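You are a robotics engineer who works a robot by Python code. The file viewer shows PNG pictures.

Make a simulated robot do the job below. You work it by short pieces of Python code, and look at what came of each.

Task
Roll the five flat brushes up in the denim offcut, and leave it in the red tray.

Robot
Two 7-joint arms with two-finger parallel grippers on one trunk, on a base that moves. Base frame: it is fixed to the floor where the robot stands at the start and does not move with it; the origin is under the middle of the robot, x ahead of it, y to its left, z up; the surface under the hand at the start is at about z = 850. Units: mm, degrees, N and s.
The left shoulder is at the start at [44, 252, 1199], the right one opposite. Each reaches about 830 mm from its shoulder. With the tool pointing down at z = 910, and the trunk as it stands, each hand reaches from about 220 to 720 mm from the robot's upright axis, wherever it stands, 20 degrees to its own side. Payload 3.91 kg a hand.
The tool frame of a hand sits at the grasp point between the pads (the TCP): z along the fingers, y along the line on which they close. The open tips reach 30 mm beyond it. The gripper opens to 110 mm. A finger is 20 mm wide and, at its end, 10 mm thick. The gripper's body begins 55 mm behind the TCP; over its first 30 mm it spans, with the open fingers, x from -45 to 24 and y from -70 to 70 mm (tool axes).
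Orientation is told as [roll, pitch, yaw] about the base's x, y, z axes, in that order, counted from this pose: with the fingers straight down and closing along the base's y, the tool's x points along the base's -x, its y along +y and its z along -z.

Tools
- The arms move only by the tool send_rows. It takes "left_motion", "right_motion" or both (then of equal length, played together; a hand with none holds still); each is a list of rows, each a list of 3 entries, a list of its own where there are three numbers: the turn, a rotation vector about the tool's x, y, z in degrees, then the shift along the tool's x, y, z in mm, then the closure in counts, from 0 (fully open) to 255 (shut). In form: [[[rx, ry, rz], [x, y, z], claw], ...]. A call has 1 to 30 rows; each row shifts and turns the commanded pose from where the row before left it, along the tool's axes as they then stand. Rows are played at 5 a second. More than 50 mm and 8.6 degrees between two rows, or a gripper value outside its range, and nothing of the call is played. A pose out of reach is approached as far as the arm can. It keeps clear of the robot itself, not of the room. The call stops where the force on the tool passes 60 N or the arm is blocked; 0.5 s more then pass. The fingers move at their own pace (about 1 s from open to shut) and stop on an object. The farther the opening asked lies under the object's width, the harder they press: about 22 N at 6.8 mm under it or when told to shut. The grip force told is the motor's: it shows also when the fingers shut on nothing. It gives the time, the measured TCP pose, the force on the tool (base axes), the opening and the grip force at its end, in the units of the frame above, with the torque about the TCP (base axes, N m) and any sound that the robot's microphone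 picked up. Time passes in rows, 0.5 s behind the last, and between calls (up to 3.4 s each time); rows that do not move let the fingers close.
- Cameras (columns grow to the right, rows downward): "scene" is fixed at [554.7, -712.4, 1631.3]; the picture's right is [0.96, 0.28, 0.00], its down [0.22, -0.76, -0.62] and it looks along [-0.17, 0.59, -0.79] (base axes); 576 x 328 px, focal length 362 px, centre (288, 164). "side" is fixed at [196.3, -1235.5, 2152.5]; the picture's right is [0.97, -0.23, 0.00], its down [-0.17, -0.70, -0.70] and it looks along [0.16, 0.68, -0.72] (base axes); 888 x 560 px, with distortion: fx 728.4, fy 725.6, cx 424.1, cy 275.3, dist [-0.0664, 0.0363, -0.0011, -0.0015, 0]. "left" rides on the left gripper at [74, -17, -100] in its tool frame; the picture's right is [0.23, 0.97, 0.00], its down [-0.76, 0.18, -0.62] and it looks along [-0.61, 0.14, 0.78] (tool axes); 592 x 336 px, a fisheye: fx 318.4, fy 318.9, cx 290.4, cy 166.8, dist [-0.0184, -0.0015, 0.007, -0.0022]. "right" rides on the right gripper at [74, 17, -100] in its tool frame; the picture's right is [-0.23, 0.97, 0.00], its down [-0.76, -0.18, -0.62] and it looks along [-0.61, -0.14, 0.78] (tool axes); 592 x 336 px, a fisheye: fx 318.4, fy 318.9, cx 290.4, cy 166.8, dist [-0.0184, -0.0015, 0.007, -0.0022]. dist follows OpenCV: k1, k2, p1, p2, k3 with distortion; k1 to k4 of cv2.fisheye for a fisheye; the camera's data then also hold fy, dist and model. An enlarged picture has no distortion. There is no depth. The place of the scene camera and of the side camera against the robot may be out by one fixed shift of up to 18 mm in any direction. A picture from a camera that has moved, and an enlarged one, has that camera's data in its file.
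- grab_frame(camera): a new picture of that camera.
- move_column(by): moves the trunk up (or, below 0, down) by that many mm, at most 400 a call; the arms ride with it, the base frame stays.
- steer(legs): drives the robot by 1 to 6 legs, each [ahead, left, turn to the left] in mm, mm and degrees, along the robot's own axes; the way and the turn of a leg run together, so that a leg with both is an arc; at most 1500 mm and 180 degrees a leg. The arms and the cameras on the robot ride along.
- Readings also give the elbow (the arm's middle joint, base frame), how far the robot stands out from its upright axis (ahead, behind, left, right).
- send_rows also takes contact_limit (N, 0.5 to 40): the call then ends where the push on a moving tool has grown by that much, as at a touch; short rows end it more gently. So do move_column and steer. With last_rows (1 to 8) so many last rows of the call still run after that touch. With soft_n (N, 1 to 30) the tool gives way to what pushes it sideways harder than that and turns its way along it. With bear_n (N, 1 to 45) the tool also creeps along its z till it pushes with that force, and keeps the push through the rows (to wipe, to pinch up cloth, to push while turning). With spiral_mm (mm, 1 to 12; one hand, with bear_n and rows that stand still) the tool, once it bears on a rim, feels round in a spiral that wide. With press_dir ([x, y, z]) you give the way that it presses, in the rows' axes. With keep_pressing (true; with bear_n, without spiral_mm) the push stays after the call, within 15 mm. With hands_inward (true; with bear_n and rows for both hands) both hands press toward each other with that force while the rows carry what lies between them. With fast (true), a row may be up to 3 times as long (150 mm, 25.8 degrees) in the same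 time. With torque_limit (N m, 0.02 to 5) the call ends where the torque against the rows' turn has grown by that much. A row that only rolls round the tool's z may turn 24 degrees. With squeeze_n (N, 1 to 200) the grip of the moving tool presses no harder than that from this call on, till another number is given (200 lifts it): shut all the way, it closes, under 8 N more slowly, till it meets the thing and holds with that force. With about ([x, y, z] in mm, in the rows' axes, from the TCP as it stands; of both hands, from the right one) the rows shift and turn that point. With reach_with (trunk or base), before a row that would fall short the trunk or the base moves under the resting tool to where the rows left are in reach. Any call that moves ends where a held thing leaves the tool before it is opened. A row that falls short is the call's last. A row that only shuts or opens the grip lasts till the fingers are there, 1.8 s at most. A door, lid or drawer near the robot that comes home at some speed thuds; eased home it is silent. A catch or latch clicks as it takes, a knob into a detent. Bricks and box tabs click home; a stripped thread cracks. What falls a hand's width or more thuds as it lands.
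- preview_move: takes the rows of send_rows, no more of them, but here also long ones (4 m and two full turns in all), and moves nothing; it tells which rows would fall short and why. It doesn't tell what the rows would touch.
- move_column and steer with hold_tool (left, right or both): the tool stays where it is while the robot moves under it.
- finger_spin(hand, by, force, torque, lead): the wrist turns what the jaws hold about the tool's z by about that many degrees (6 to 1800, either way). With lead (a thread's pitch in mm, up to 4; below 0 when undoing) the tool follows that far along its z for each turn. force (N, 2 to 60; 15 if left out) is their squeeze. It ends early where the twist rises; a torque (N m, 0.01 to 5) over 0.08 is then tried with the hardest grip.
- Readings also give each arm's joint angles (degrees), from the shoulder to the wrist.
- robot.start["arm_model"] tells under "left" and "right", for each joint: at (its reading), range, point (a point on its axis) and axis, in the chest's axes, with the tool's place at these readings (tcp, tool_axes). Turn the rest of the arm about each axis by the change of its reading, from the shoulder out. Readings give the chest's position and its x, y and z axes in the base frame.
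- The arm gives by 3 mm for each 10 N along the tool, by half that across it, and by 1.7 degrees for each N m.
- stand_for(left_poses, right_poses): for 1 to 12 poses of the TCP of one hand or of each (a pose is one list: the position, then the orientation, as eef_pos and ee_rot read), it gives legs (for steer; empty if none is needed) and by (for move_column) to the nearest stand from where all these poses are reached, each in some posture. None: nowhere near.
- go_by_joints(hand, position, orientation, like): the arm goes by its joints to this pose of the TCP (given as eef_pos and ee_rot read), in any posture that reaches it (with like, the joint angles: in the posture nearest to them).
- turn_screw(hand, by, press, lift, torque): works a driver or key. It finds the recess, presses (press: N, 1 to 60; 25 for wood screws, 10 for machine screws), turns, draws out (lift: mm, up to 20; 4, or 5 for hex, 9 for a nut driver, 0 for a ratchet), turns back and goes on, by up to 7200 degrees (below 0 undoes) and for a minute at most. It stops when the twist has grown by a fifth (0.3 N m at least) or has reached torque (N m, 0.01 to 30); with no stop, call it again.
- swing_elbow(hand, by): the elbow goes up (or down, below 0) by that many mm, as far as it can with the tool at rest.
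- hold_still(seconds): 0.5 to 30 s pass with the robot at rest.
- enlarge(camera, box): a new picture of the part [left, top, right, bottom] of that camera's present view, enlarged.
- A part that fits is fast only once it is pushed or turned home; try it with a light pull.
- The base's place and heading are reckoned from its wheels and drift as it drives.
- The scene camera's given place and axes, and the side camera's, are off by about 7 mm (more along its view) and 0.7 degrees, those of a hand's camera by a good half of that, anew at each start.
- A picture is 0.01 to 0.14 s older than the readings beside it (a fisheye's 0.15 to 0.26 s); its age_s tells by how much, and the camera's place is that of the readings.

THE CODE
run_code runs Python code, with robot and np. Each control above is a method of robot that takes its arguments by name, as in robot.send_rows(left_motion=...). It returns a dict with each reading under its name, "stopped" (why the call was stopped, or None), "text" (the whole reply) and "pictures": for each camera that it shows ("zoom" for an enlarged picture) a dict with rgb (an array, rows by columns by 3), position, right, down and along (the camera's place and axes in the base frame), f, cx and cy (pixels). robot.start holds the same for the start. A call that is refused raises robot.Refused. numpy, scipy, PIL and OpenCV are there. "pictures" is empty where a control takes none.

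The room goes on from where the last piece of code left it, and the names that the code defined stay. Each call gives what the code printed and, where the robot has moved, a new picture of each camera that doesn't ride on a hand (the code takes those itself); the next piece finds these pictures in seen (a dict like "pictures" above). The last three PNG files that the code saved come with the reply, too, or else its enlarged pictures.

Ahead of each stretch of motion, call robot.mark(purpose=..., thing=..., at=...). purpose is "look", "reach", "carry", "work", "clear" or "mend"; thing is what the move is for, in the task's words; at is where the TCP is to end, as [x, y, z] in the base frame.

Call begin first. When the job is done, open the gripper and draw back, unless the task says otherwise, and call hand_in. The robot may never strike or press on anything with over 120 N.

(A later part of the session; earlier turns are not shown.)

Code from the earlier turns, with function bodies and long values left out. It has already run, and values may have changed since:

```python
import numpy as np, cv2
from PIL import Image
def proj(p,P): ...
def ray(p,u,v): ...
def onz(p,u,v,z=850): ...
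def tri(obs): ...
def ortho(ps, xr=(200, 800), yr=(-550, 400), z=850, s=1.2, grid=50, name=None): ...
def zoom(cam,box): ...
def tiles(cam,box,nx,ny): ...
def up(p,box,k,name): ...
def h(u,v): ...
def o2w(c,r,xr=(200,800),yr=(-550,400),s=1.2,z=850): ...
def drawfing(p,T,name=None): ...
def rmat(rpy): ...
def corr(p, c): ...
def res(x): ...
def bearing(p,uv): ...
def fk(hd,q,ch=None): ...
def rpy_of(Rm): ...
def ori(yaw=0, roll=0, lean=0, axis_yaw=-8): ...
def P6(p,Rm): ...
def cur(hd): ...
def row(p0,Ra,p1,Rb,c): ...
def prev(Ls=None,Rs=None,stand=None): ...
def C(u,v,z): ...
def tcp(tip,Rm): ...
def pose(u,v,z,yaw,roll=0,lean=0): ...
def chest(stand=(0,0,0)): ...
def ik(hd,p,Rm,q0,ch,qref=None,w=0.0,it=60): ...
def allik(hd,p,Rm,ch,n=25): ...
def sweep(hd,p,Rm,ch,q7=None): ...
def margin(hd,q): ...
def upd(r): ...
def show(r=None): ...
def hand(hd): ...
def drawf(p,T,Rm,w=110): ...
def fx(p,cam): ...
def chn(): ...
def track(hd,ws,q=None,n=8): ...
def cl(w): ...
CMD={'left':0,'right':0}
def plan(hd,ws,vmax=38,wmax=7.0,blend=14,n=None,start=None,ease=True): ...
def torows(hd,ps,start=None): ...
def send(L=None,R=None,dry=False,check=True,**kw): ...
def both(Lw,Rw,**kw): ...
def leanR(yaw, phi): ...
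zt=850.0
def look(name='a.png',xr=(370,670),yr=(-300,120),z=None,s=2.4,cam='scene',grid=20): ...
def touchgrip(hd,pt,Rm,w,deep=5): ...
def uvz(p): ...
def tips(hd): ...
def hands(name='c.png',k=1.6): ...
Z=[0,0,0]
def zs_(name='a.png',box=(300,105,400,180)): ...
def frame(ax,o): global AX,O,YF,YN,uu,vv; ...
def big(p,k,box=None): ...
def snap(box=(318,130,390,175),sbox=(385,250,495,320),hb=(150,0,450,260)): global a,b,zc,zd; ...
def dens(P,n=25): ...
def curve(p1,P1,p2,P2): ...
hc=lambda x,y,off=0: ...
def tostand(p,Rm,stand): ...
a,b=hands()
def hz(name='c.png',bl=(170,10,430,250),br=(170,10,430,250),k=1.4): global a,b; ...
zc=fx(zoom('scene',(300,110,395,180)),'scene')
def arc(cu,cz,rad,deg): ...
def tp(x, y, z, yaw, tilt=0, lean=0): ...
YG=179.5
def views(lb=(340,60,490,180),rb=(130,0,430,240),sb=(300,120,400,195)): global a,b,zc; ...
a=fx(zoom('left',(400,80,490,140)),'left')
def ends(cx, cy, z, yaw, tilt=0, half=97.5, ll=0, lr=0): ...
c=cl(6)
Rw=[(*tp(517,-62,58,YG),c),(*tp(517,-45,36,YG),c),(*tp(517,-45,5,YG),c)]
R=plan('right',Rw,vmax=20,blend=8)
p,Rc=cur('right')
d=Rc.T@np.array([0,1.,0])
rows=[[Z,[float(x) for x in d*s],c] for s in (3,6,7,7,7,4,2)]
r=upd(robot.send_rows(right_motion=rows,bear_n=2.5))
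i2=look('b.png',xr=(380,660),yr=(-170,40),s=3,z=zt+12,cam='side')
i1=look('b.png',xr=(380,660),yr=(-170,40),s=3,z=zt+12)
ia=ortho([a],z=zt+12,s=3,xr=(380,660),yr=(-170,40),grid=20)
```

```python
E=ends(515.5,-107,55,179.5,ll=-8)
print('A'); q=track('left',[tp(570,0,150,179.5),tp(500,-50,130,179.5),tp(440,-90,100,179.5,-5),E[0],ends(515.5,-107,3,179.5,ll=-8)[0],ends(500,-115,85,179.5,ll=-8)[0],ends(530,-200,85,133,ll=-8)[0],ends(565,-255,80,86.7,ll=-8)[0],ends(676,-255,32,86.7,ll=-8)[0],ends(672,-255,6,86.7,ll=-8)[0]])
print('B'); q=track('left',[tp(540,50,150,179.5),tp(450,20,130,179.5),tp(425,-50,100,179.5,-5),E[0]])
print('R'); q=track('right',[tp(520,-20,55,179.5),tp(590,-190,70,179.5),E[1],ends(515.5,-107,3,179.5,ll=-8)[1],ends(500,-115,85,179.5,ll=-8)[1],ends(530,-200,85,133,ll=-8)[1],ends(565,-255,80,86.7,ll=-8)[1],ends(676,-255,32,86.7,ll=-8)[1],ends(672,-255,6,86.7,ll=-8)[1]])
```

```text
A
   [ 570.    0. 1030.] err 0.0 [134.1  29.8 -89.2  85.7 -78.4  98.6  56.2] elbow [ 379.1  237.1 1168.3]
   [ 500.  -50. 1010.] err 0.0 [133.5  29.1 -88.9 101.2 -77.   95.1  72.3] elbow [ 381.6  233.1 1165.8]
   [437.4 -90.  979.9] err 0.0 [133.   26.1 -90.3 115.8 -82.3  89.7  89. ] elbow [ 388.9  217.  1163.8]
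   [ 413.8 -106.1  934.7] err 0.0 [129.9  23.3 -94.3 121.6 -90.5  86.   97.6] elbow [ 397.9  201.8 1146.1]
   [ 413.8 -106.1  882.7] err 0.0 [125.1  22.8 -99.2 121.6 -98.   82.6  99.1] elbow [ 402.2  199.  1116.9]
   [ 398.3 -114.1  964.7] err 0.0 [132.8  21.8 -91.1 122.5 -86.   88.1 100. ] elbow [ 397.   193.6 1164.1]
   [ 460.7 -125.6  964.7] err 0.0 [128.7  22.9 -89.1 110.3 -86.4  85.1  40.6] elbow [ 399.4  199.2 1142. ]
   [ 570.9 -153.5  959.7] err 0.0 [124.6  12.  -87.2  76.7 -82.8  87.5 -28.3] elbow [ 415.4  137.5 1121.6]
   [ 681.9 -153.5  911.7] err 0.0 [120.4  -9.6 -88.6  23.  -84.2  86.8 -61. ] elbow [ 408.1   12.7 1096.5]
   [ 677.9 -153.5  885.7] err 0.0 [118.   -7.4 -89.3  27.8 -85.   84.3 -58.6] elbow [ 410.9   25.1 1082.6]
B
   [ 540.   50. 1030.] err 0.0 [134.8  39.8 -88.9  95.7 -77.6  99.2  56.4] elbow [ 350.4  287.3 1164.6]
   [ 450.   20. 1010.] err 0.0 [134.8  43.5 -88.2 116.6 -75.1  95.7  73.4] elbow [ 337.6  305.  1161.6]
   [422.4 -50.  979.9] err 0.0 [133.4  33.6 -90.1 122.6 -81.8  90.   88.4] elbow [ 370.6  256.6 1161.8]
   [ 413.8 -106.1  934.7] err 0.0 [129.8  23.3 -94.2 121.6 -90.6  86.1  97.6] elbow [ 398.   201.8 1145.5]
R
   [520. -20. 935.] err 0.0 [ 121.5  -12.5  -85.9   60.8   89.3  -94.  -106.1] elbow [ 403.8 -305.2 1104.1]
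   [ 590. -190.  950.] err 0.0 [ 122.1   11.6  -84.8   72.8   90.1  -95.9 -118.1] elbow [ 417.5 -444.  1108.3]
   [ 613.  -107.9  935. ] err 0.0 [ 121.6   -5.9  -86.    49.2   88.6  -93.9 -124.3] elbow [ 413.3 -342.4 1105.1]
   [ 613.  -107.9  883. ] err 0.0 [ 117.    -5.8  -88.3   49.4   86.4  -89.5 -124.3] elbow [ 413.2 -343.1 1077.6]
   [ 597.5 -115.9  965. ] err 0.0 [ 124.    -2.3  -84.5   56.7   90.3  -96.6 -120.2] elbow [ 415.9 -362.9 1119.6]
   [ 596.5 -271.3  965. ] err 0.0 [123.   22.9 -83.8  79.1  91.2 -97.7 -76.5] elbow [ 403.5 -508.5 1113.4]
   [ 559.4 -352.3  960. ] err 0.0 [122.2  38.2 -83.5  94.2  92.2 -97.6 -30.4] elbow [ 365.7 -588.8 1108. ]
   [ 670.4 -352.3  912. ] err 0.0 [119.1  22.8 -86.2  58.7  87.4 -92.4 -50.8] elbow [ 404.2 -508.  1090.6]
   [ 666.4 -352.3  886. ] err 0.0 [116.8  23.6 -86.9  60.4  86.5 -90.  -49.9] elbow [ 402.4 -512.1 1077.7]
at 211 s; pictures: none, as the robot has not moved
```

```python
cw=cl(80)
E=ends(515.5,-104,52,179.5,ll=-8)
R1=plan('right',[(*tp(518,-12,42,YG),cl(10)),(*tp(545,-75,68,YG),cl(30)),(*tp(603,-190,72,YG),cl(60)),(*tp(612,-175,70,YG),cl(70)),(*E[1],cw)],n=17,blend=10)
pl,Rl=cur('left')
L1=plan('left',[(*tp(570,-3,140,YG),cl(45)),(*tp(495,-55,115,YG,-2),cl(60)),(*tp(435,-92,85,YG,-6),cl(75)),(*E[0],cw)],n=12,blend=14)
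L1=[(pl,Rl,CMD['left'])]*4+L1
for l,r_ in zip(L1+[L1[-1]],R1): print(l[0],r_[0],np.round(r_[0]-l[0]))
send(L=L1,R=R1,dry=True)
```

```text
[ 647.8   66.2 1041.1] [516.9 -10.8 888.3] [-131.  -77. -153.]
[ 647.8   66.2 1041.1] [517.5 -11.5 903.7] [-130.  -78. -137.]
[ 647.8   66.2 1041.1] [520.2 -17.3 921.9] [-128.  -84. -119.]
[ 647.8   66.2 1041.1] [527.6 -34.3 931.2] [-120. -101. -110.]
[ 639.7   59.  1038.9] [535.7 -53.2 939. ] [-104. -112. -100.]
[ 623.5   44.6 1034.5] [544.  -72.2 946. ] [ -80. -117.  -89.]
[ 600.4   24.1 1028.3] [553.4 -91.7 948.5] [ -47. -116.  -80.]
[ 577.2    3.7 1021.9] [ 563.4 -111.4  949.3] [ -14. -115.  -73.]
[ 552.8  -14.7 1014.3] [ 573.3 -131.1  950. ] [  21. -116.  -64.]
[ 527.6  -32.  1006. ] [ 583.2 -150.8  950.6] [  56. -119.  -55.]
[502.4 -49.1 997.5] [ 593.2 -170.4  951.3] [  91. -121.  -46.]
[477.3 -64.9 986.8] [ 603.3 -182.9  951.4] [ 126. -118.  -35.]
[452.3 -79.8 974.6] [ 611.1 -169.7  948.5] [159. -90. -26.]
[430.2 -93.1 958.4] [ 612.4 -148.6  943.2] [182. -56. -15.]
[ 419. -100.  941.] [ 612.7 -127.3  937.8] [194. -27.  -3.]
[ 413.8 -103.1  931.7] [ 612.9 -112.3  933.9] [199.  -9.   2.]
[ 413.8 -103.1  931.7] [ 613.  -104.9  932. ] [199.  -2.   0.]
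17 rows: every row is in reach
at 211 s; pictures: scene, side
```

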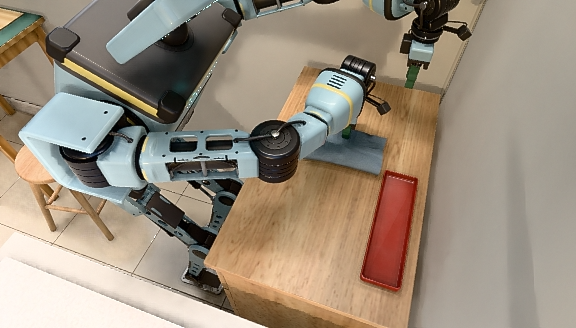

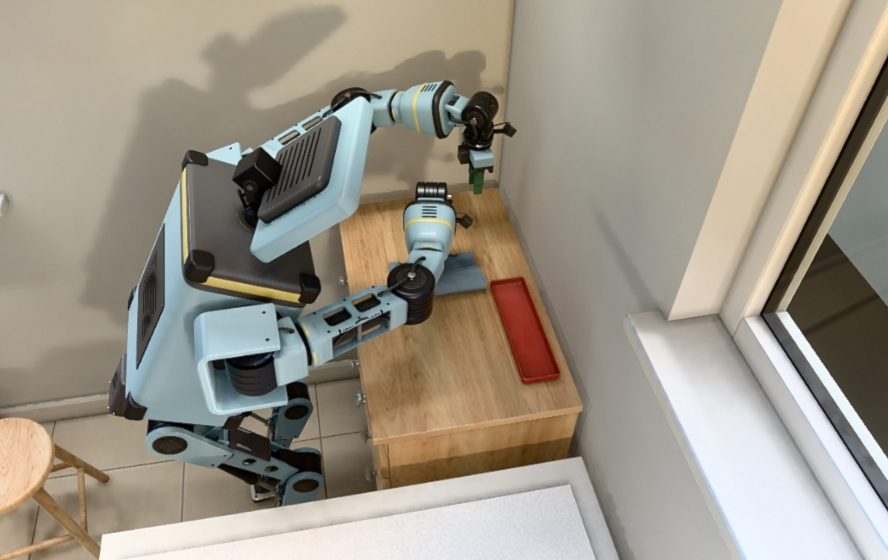

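```python
Ra=plan('right',[(*tp(518,-13,42,YG),cl(10)),(*tp(545,-85,68,YG),cl(30)),(*tp(598,-215,72,YG),cl(60))],n=9,blend=10)
CM=dict(CMD); CMD['right']=Ra[-1][2]
Rb=plan('right',[(*tp(612,-205,72,YG),cl(66)),(*tp(613,-160,66,YG),cl(72)),(*E[1],cw)],n=8,blend=10,start=Ra[-1][:2]); CMD.update(CM)
R1=Ra+Rb
L1=plan('left',[(*tp(570,-3,140,YG),cl(45)),(*tp(495,-55,115,YG,-2),cl(60)),(*tp(435,-92,85,YG,-6),cl(75)),(*E[0],cw)],n=11,blend=14)
L1=[(pl,Rl,CMD['left'])]*4+L1
for l,r_ in zip(L1+[L1[-1]]*3,R1): print(l[0],r_[0],np.round(r_[0]-l[0]))
send(L=L1,R=R1,dry=True)
```

```text
[ 647.8   66.2 1041.1] [517.1 -11.3 893.6] [-131.  -77. -147.]
[ 647.8   66.2 1041.1] [518.8 -15.3 917.7] [-129.  -82. -123.]
[ 647.8   66.2 1041.1] [529.5 -43.8 933.1] [-118. -110. -108.]
[ 647.8   66.2 1041.1] [541.9 -76.6 944.7] [-106. -143.  -96.]
[ 638.8   58.2 1038.7] [ 555.4 -110.5  948.8] [ -83. -169.  -90.]
[ 620.9   42.2 1033.8] [ 569.4 -144.8  949.8] [ -52. -187.  -84.]
[ 595.2   19.4 1026.8] [ 583.3 -179.   950.9] [ -12. -198.  -76.]
[ 569.2   -2.8 1019.5] [ 593.1 -203.   951.6] [  24. -200.  -68.]
[ 541.6  -22.4 1010.6] [ 598. -215.  952.] [  56. -193.  -59.]
[ 513.6  -41.6 1001.4] [ 603.  -210.7  951.9] [  89. -169.  -50.]
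[485.7 -59.8 990.7] [ 610.  -200.6  951.2] [ 124. -141.  -40.]
[457.9 -76.5 977.4] [ 612.5 -182.3  949. ] [ 155. -106.  -28.]
[432.3 -91.8 960.8] [ 612.9 -163.   946.1] [181. -71. -15.]
[419.5 -99.6 942. ] [ 613.  -143.9  941.9] [193. -44.  -0.]
[ 413.8 -103.1  931.7] [ 613.  -124.9  937.1] [199. -22.   5.]
[ 413.8 -103.1  931.7] [ 613.  -111.5  933.7] [199.  -8.   2.]
[ 413.8 -103.1  931.7] [ 613.  -104.9  932. ] [199.  -2.   0.]
17 rows: every row is in reach
at 211 s; pictures: scene, side
```

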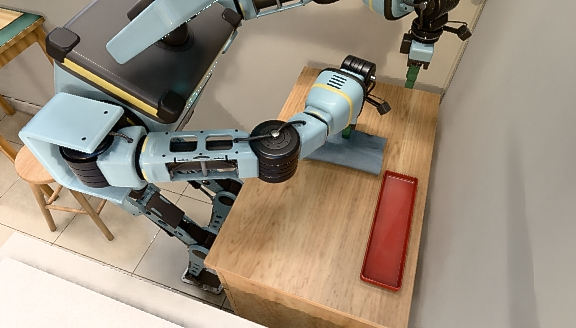

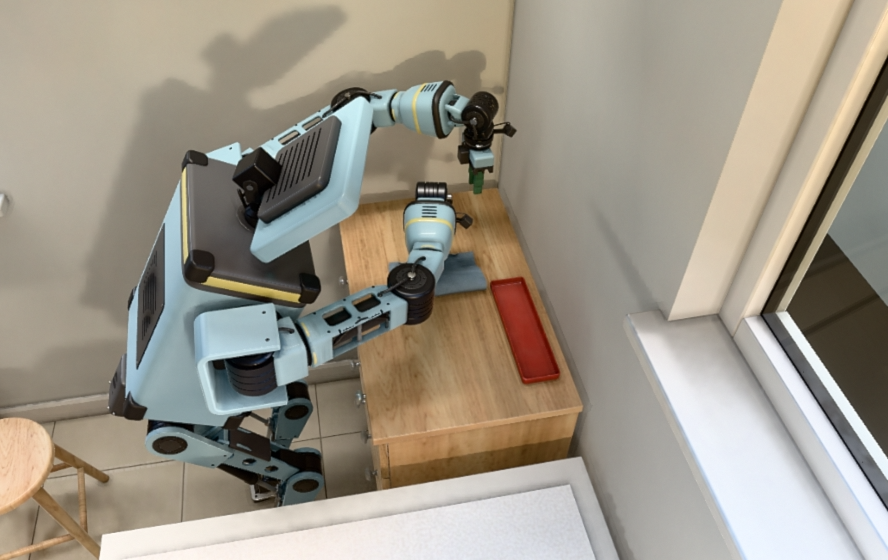

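```python
robot.mark(purpose='reach',thing='roll of brushes in the denim offcut',at=[613.,-105.,883.])
r=send(L=L1,R=R1); show(r); print(tips('left'),tips('right'))
def views2(lb=(130,0,450,260),rb=(140,0,460,260),sb=(300,110,400,195),k=1.4):
    global a,b,zc
    a=fx(zoom('left',lb),'left'); b=fx(zoom('right',rb),'right')
    ia,ib=big(a,k),big(b,k); hh=min(len(ia),len(ib))
    Image.fromarray(np.hstack([ia[:hh],ib[:hh]])).save('c.png')
    if sb: zc=fx(zoom('scene',sb),'scene'); Image.fromarray(big(zc,2)).save('a.png')
views2()
ia=ortho([a],z=zt+12,s=4,xr=(370,510),yr=(-170,30),grid=20); ib=ortho([b],z=zt+12,s=4,xr=(530,670),yr=(-170,30),grid=20)
Image.fromarray(np.hstack([ia,ib])).save('b.png'); print(a['position'],b['position'])
```

```text
stopped: None
left pos [412.6, -105.8, 932.2] rot [0.1, 7.9, 179.7] F [-0.6, 0.1, -1.0] w 79.8 g 0.0 
    q [129.3, 23.6, -94.2, 122.1, -91.1, 86.1, 98.0] elbow [399.4, 204.0, 1142.7]
right pos [613.2, -104.7, 934.0] rot [0.3, 0.1, 179.8] F [0.4, 0.0, 0.4] w 80.0 g 0.1 
    q [120.7, -6.6, -84.2, 48.6, 86.4, -94.7, -124.6] elbow [411.5, -341.0, 1099.5]
base [14.7, -155.6, 0.0] chest [68.1, -155.0, 1104.4] t 215.4
[ 128.8 -102.2   52.5] [126.   94.4  54. ]
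[ 473.3  -89.7 1040.5] [ 681.1 -120.  1033.2]
at 215 s; pictures: scene, side, c.png, a.png, b.png
```

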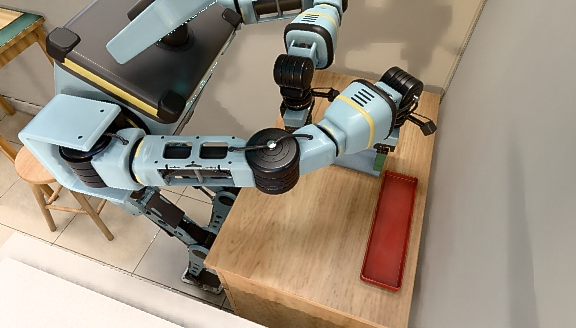

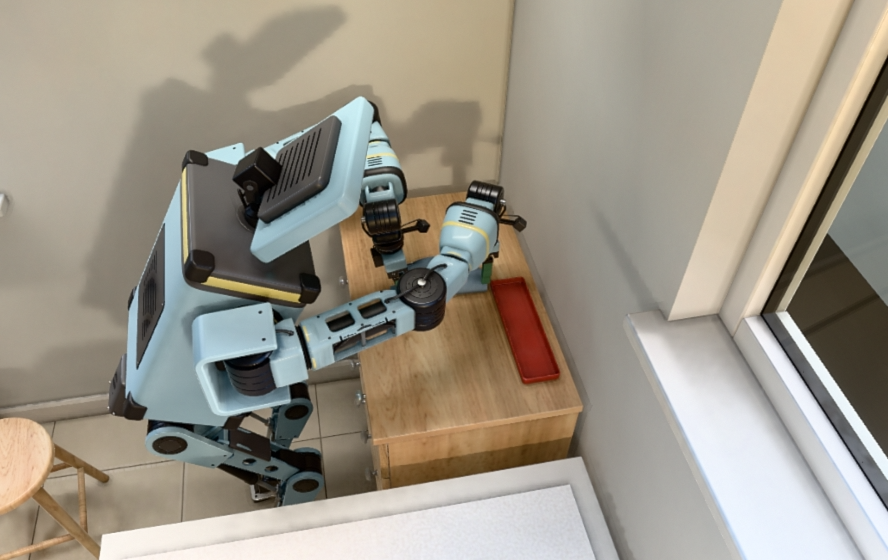

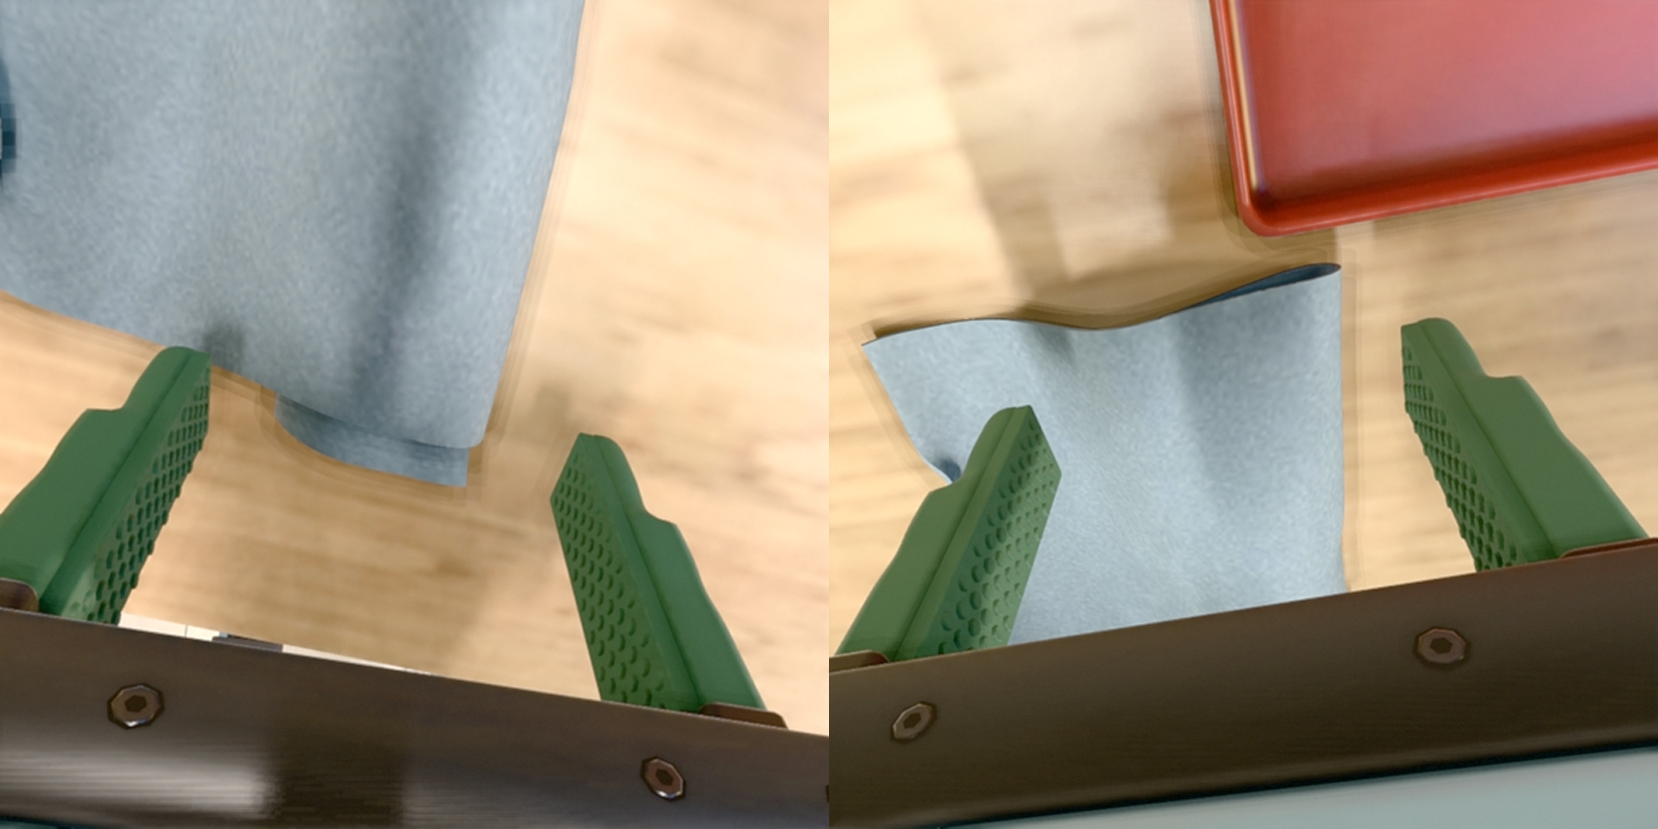

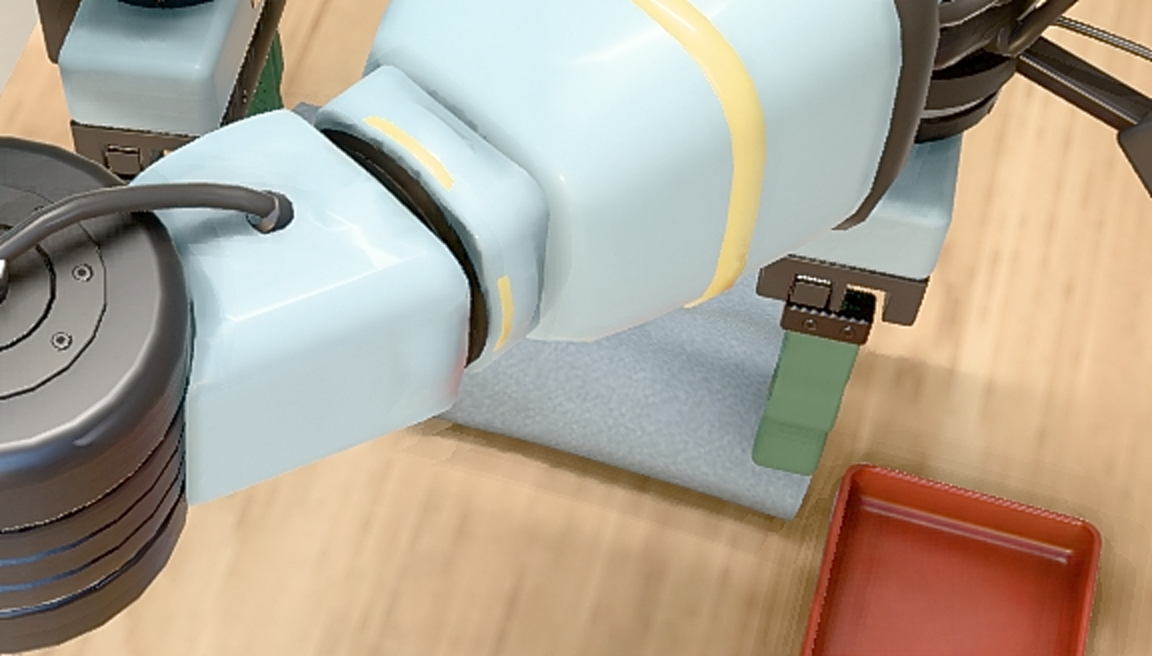

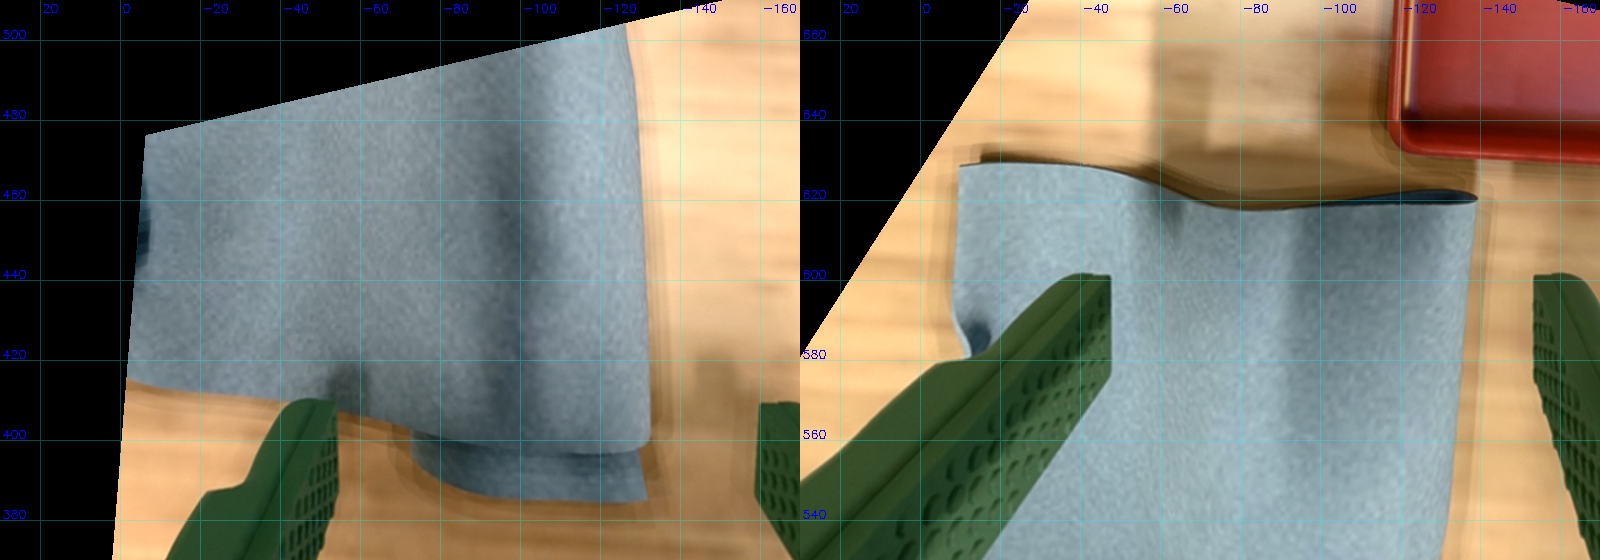

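```python
c=cl(76)
Lw=[(*tp(417,-103,28,YG,-8),c),(*tp(417,-103,4.5,YG,-8),c)]
Rw=[(*tp(613,-108,28,YG),c),(*tp(613,-108,3,YG),c)]
L,R=both(Lw,Rw,vmax=15,blend=5)
r=send(L=L,R=R); show(r); print(tips('left'),tips('right'))
views2(lb=(130,0,480,260),rb=(110,0,460,260),sb=None)
```

```text
stopped: None
left pos [415.4, -99.6, 884.3] rot [0.0, 8.2, 179.3] F [0.3, -0.7, 0.1] w 75.0 g 0.1 
    q [124.8, 24.2, -98.2, 122.6, -98.1, 83.6, 98.4] elbow [400.5, 207.8, 1115.2]
right pos [613.0, -107.0, 881.7] rot [-0.2, 0.0, 179.4] F [0.0, 0.6, 1.2] w 76.0 g 0.0 
    q [117.1, -5.8, -87.8, 49.6, 86.1, -89.7, -124.1] elbow [415.0, -345.0, 1077.2]
base [14.7, -155.6, 0.0] chest [68.9, -155.9, 1102.5] t 217.0
[122.5 -99.3   4.6] [128.1  94.1   1.7]
at 217 s; pictures: scene, side, c.png
```

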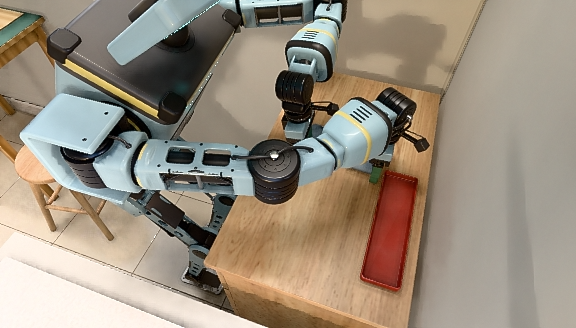

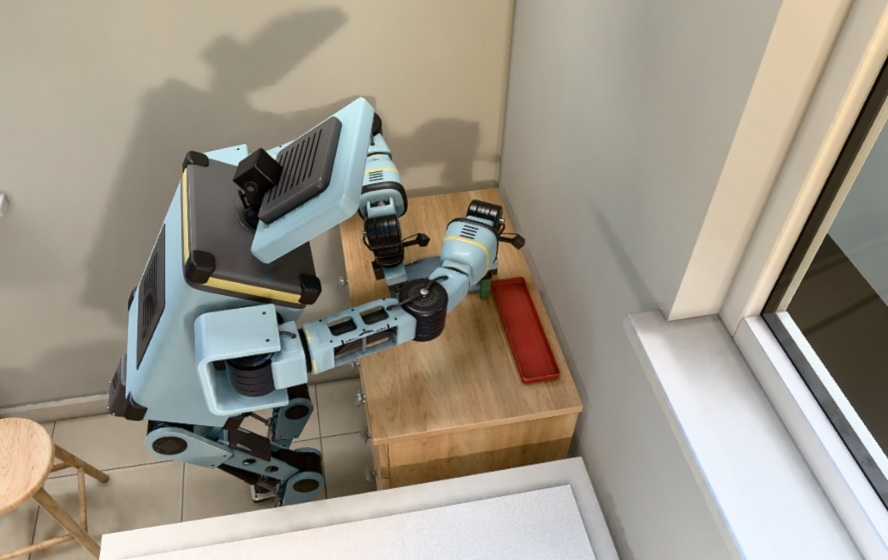

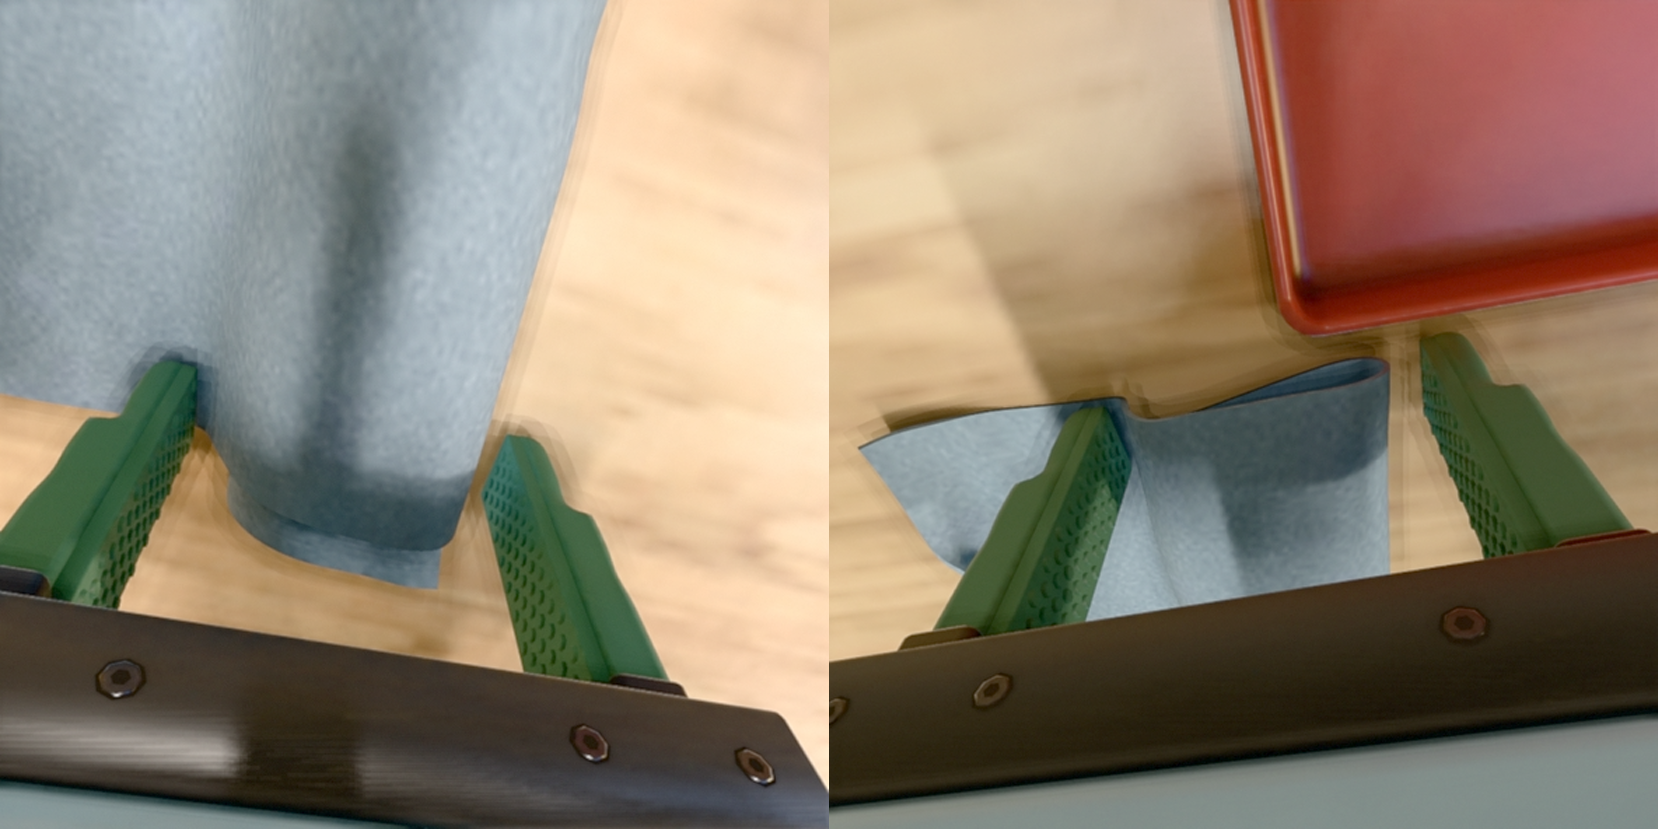

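```python
pl,Rl=cur('left');pr,Rr=cur('right')
pl2=pl+[-1.5,-2,-0.5]; pr2=pr+[0,0,1.3]
L=[(pl2,Rl,cl(58)),(pl2,Rl,cl(42)),(pl2,Rl,255),(pl2,Rl,255),(pl2,Rl,255),(pl2,Rl,255)]
R=[(pr2,Rr,cl(58)),(pr2,Rr,cl(42)),(pr2,Rr,255),(pr2,Rr,255),(pr2,Rr,255),(pr2,Rr,255)]
r=send(L=L,R=R,squeeze_n=10); show(r); print(tips('left'),tips('right'))
views2(lb=(130,0,480,260),rb=(110,0,460,260),sb=None)
zd=fx(zoom('side',(375,240,505,320)),'side'); Image.fromarray(zd['rgb']).save('b.png')
```

```text
stopped: None
left pos [413.2, -100.9, 882.5] rot [-0.1, 8.0, 179.2] F [-3.3, 0.6, 0.4] w 7.4 g 12.7 
    q [125.4, 23.7, -98.9, 122.7, -97.8, 83.0, 98.8] elbow [403.2, 201.8, 1115.3]
right pos [613.4, -107.2, 882.7] rot [-0.1, 0.2, 179.5] F [3.2, 0.2, 0.4] w 13.5 g 9.7 
    q [117.2, -5.4, -87.6, 50.2, 85.8, -89.7, -123.8] elbow [415.9, -344.4, 1077.1]
base [14.7, -155.6, 0.0] chest [69.1, -155.9, 1102.1] t 222.1
[ 123.8 -101.5    2.8] [128.3  94.6   2.7]
at 224 s; pictures: scene, side, c.png, b.png
```

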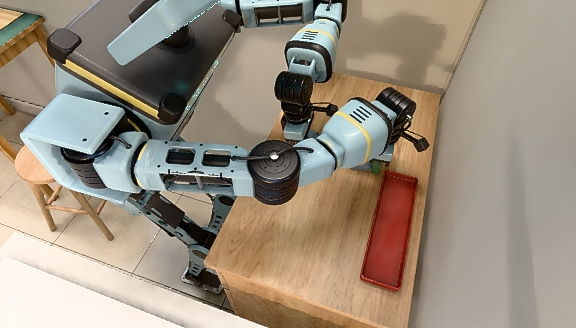

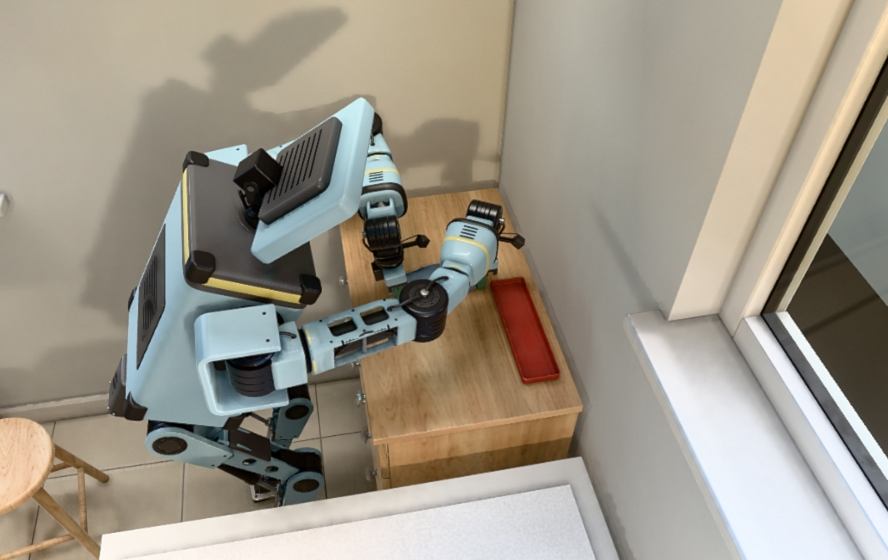

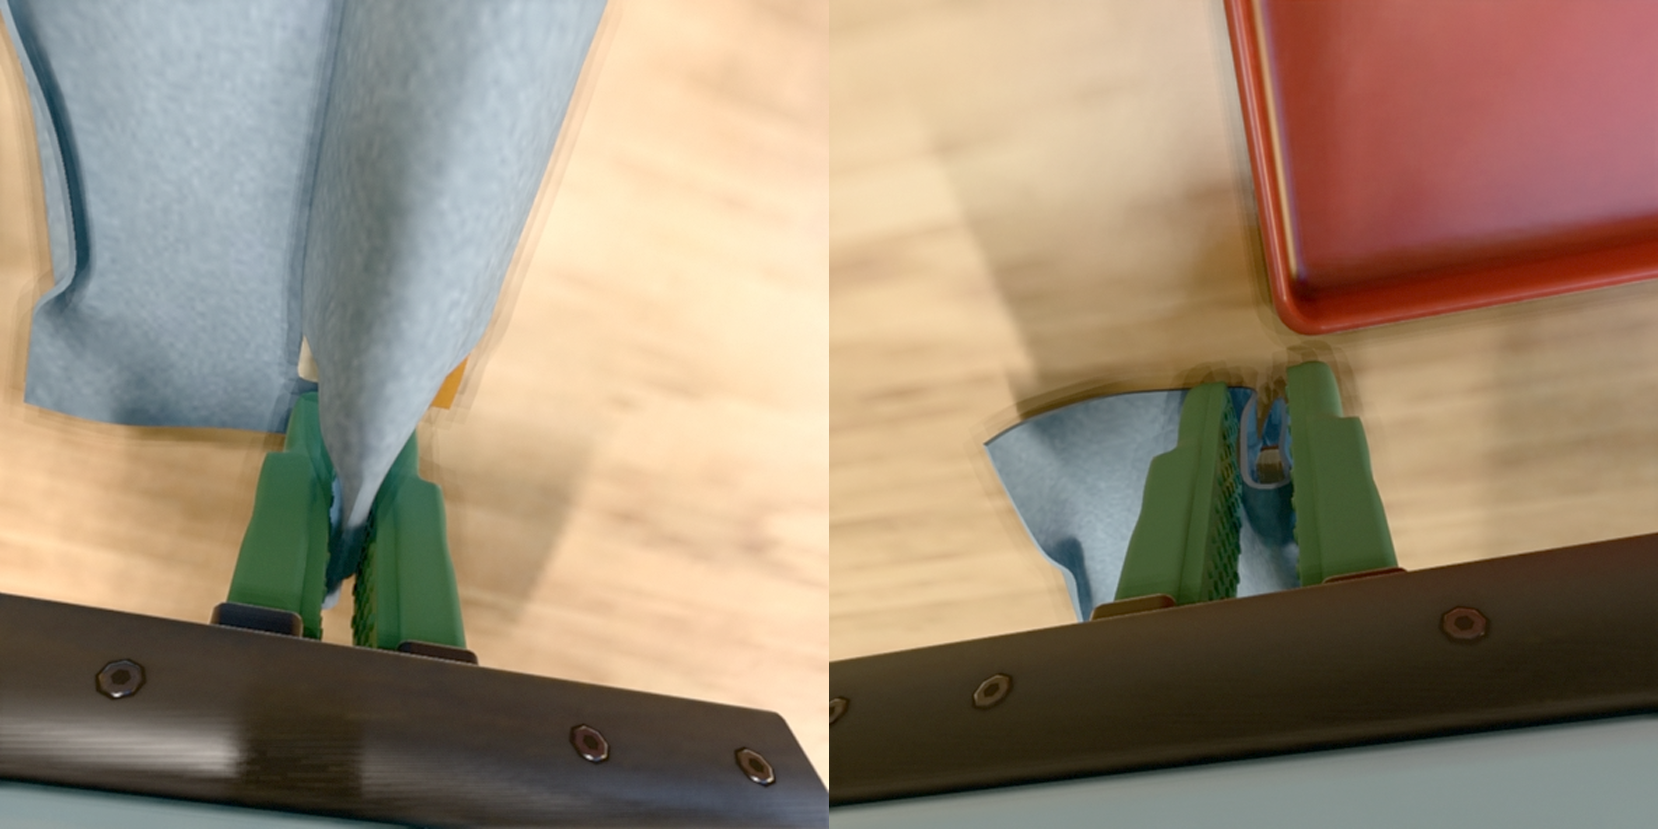

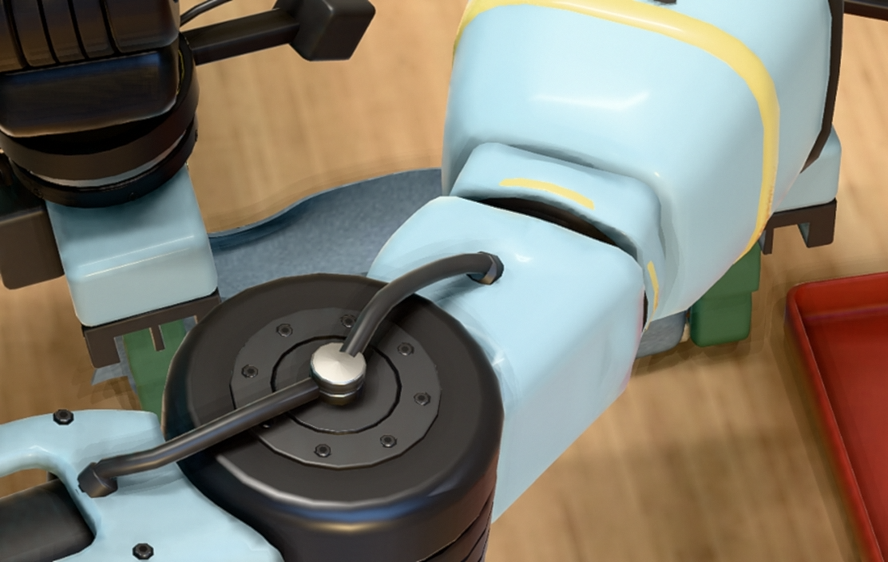

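```python
a=fx(zoom('left',(225,70,355,200)),'left'); Image.fromarray(big(a,2)).save('a.png')
b=fx(zoom('right',(240,100,350,210)),'right'); Image.fromarray(big(b,2)).save('b.png')
pa=fx(zoom('left',(130,0,450,230)),'left')
_=ortho([pa],z=zt+6,s=6,xr=(390,500),yr=(-160,-20),grid=10,name='c.png')
```

```text
at 230 s; pictures: a.png, b.png, c.png
```

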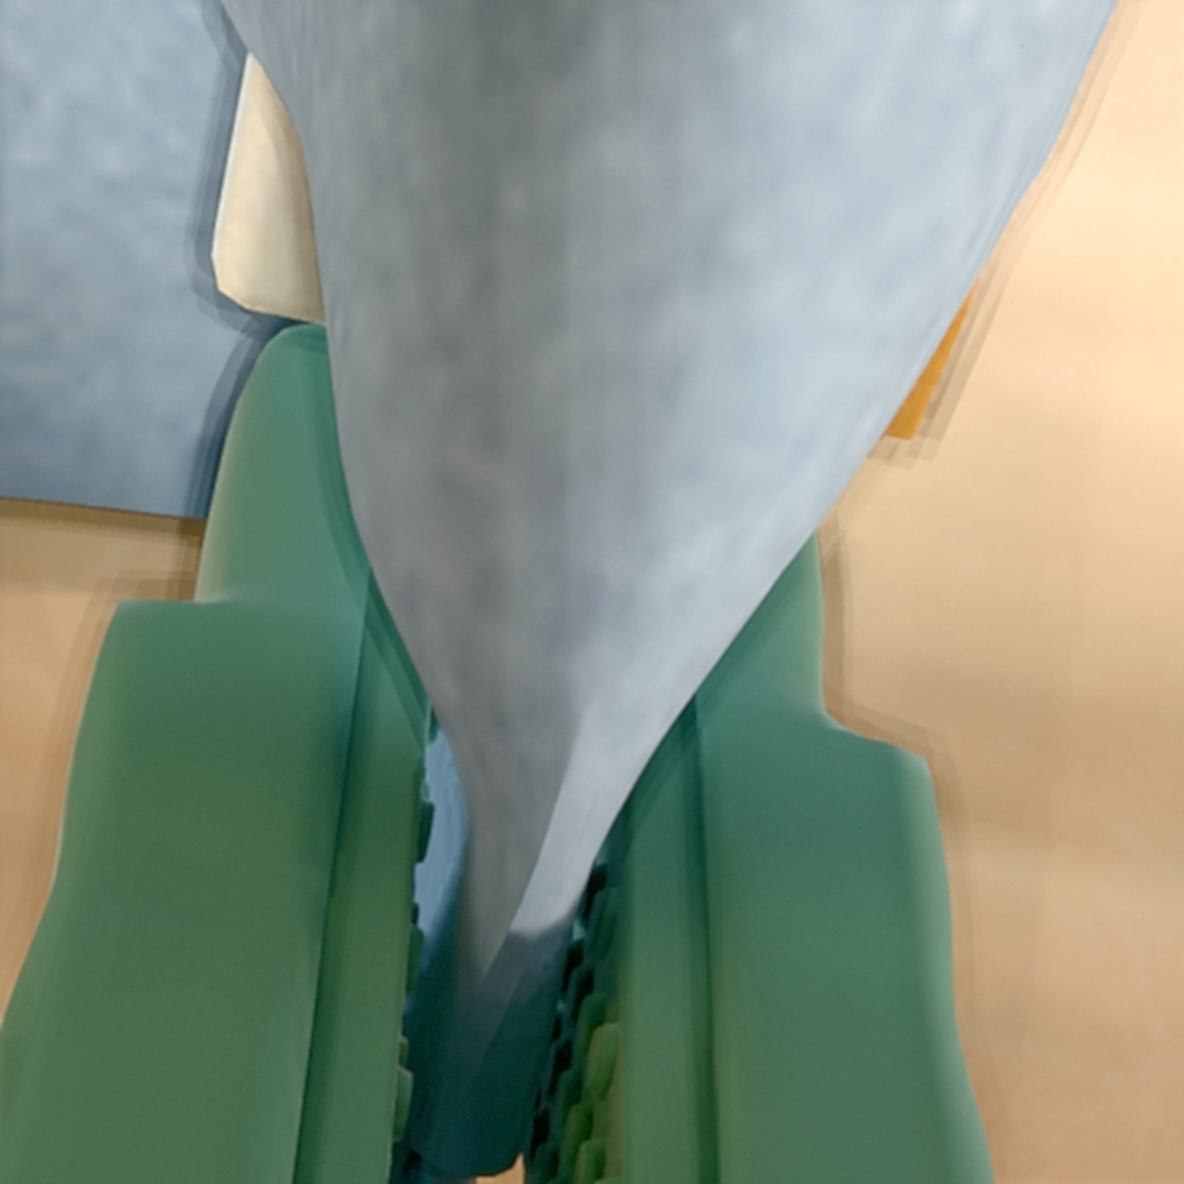

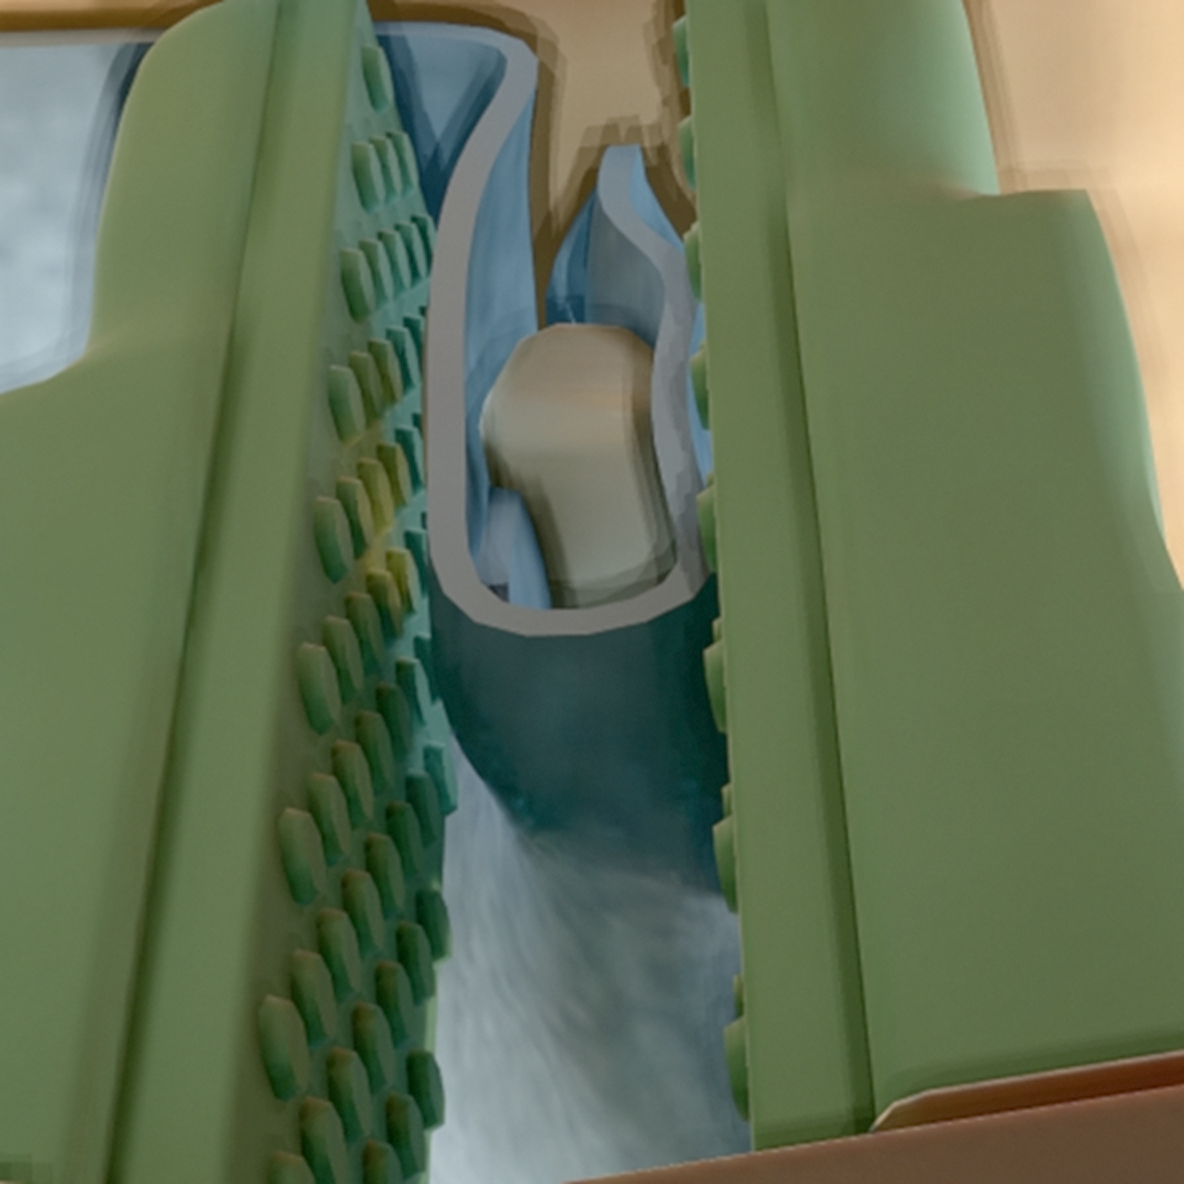

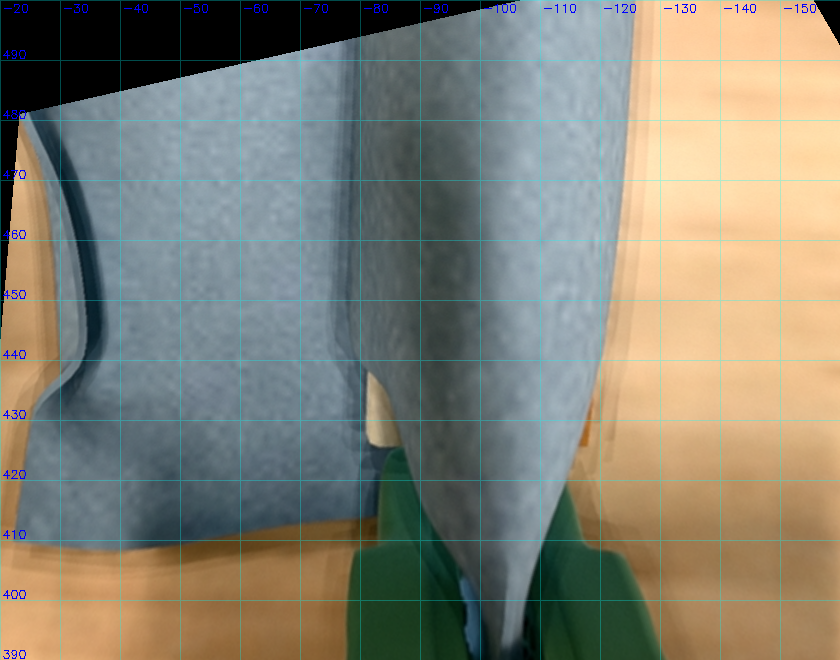

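```python
pl,Rl=cur('left');pr,Rr=cur('right')
hs=[1,3,6,10,15,21,27,31]
L=[(pl+[-min(1.2,0.6*(i+1)),0,h],Rl,255) for i,h in enumerate(hs)]
R=[(pr+[min(1.2,0.6*(i+1)),0,h],Rr,255) for i,h in enumerate(hs)]
robot.mark(purpose='carry',thing='roll of brushes in the denim offcut',at=[664.,-355.,887.])
r=send(L=L,R=R); show(r); print(tips('left'),tips('right'))
views2(lb=(130,0,480,260),rb=(110,0,460,260),sb=(290,125,400,195))
zd=fx(zoom('side',(375,240,505,320)),'side'); Image.fromarray(zd['rgb']).save('b.png')
```

```text
stopped: None
left pos [411.6, -101.4, 913.5] rot [-0.1, 8.1, 179.3] F [0.1, 0.9, -0.5] w 6.7 g 11.6 
    q [128.1, 24.0, -95.5, 123.0, -93.4, 85.4, 98.4] elbow [399.9, 205.5, 1129.2]
right pos [615.5, -106.9, 914.3] rot [-0.3, 0.0, 179.4] F [1.0, -0.5, -0.3] w 12.7 g 11.1 
    q [119.7, -6.0, -85.6, 48.9, 86.7, -92.8, -124.5] elbow [415.4, -339.5, 1090.3]
base [14.7, -155.6, 0.0] chest [69.2, -155.8, 1102.1] t 232.5
[ 124.3 -103.1   33.8] [127.9  96.6  34.3]
at 233 s; pictures: scene, side, c.png, a.png, b.png
```

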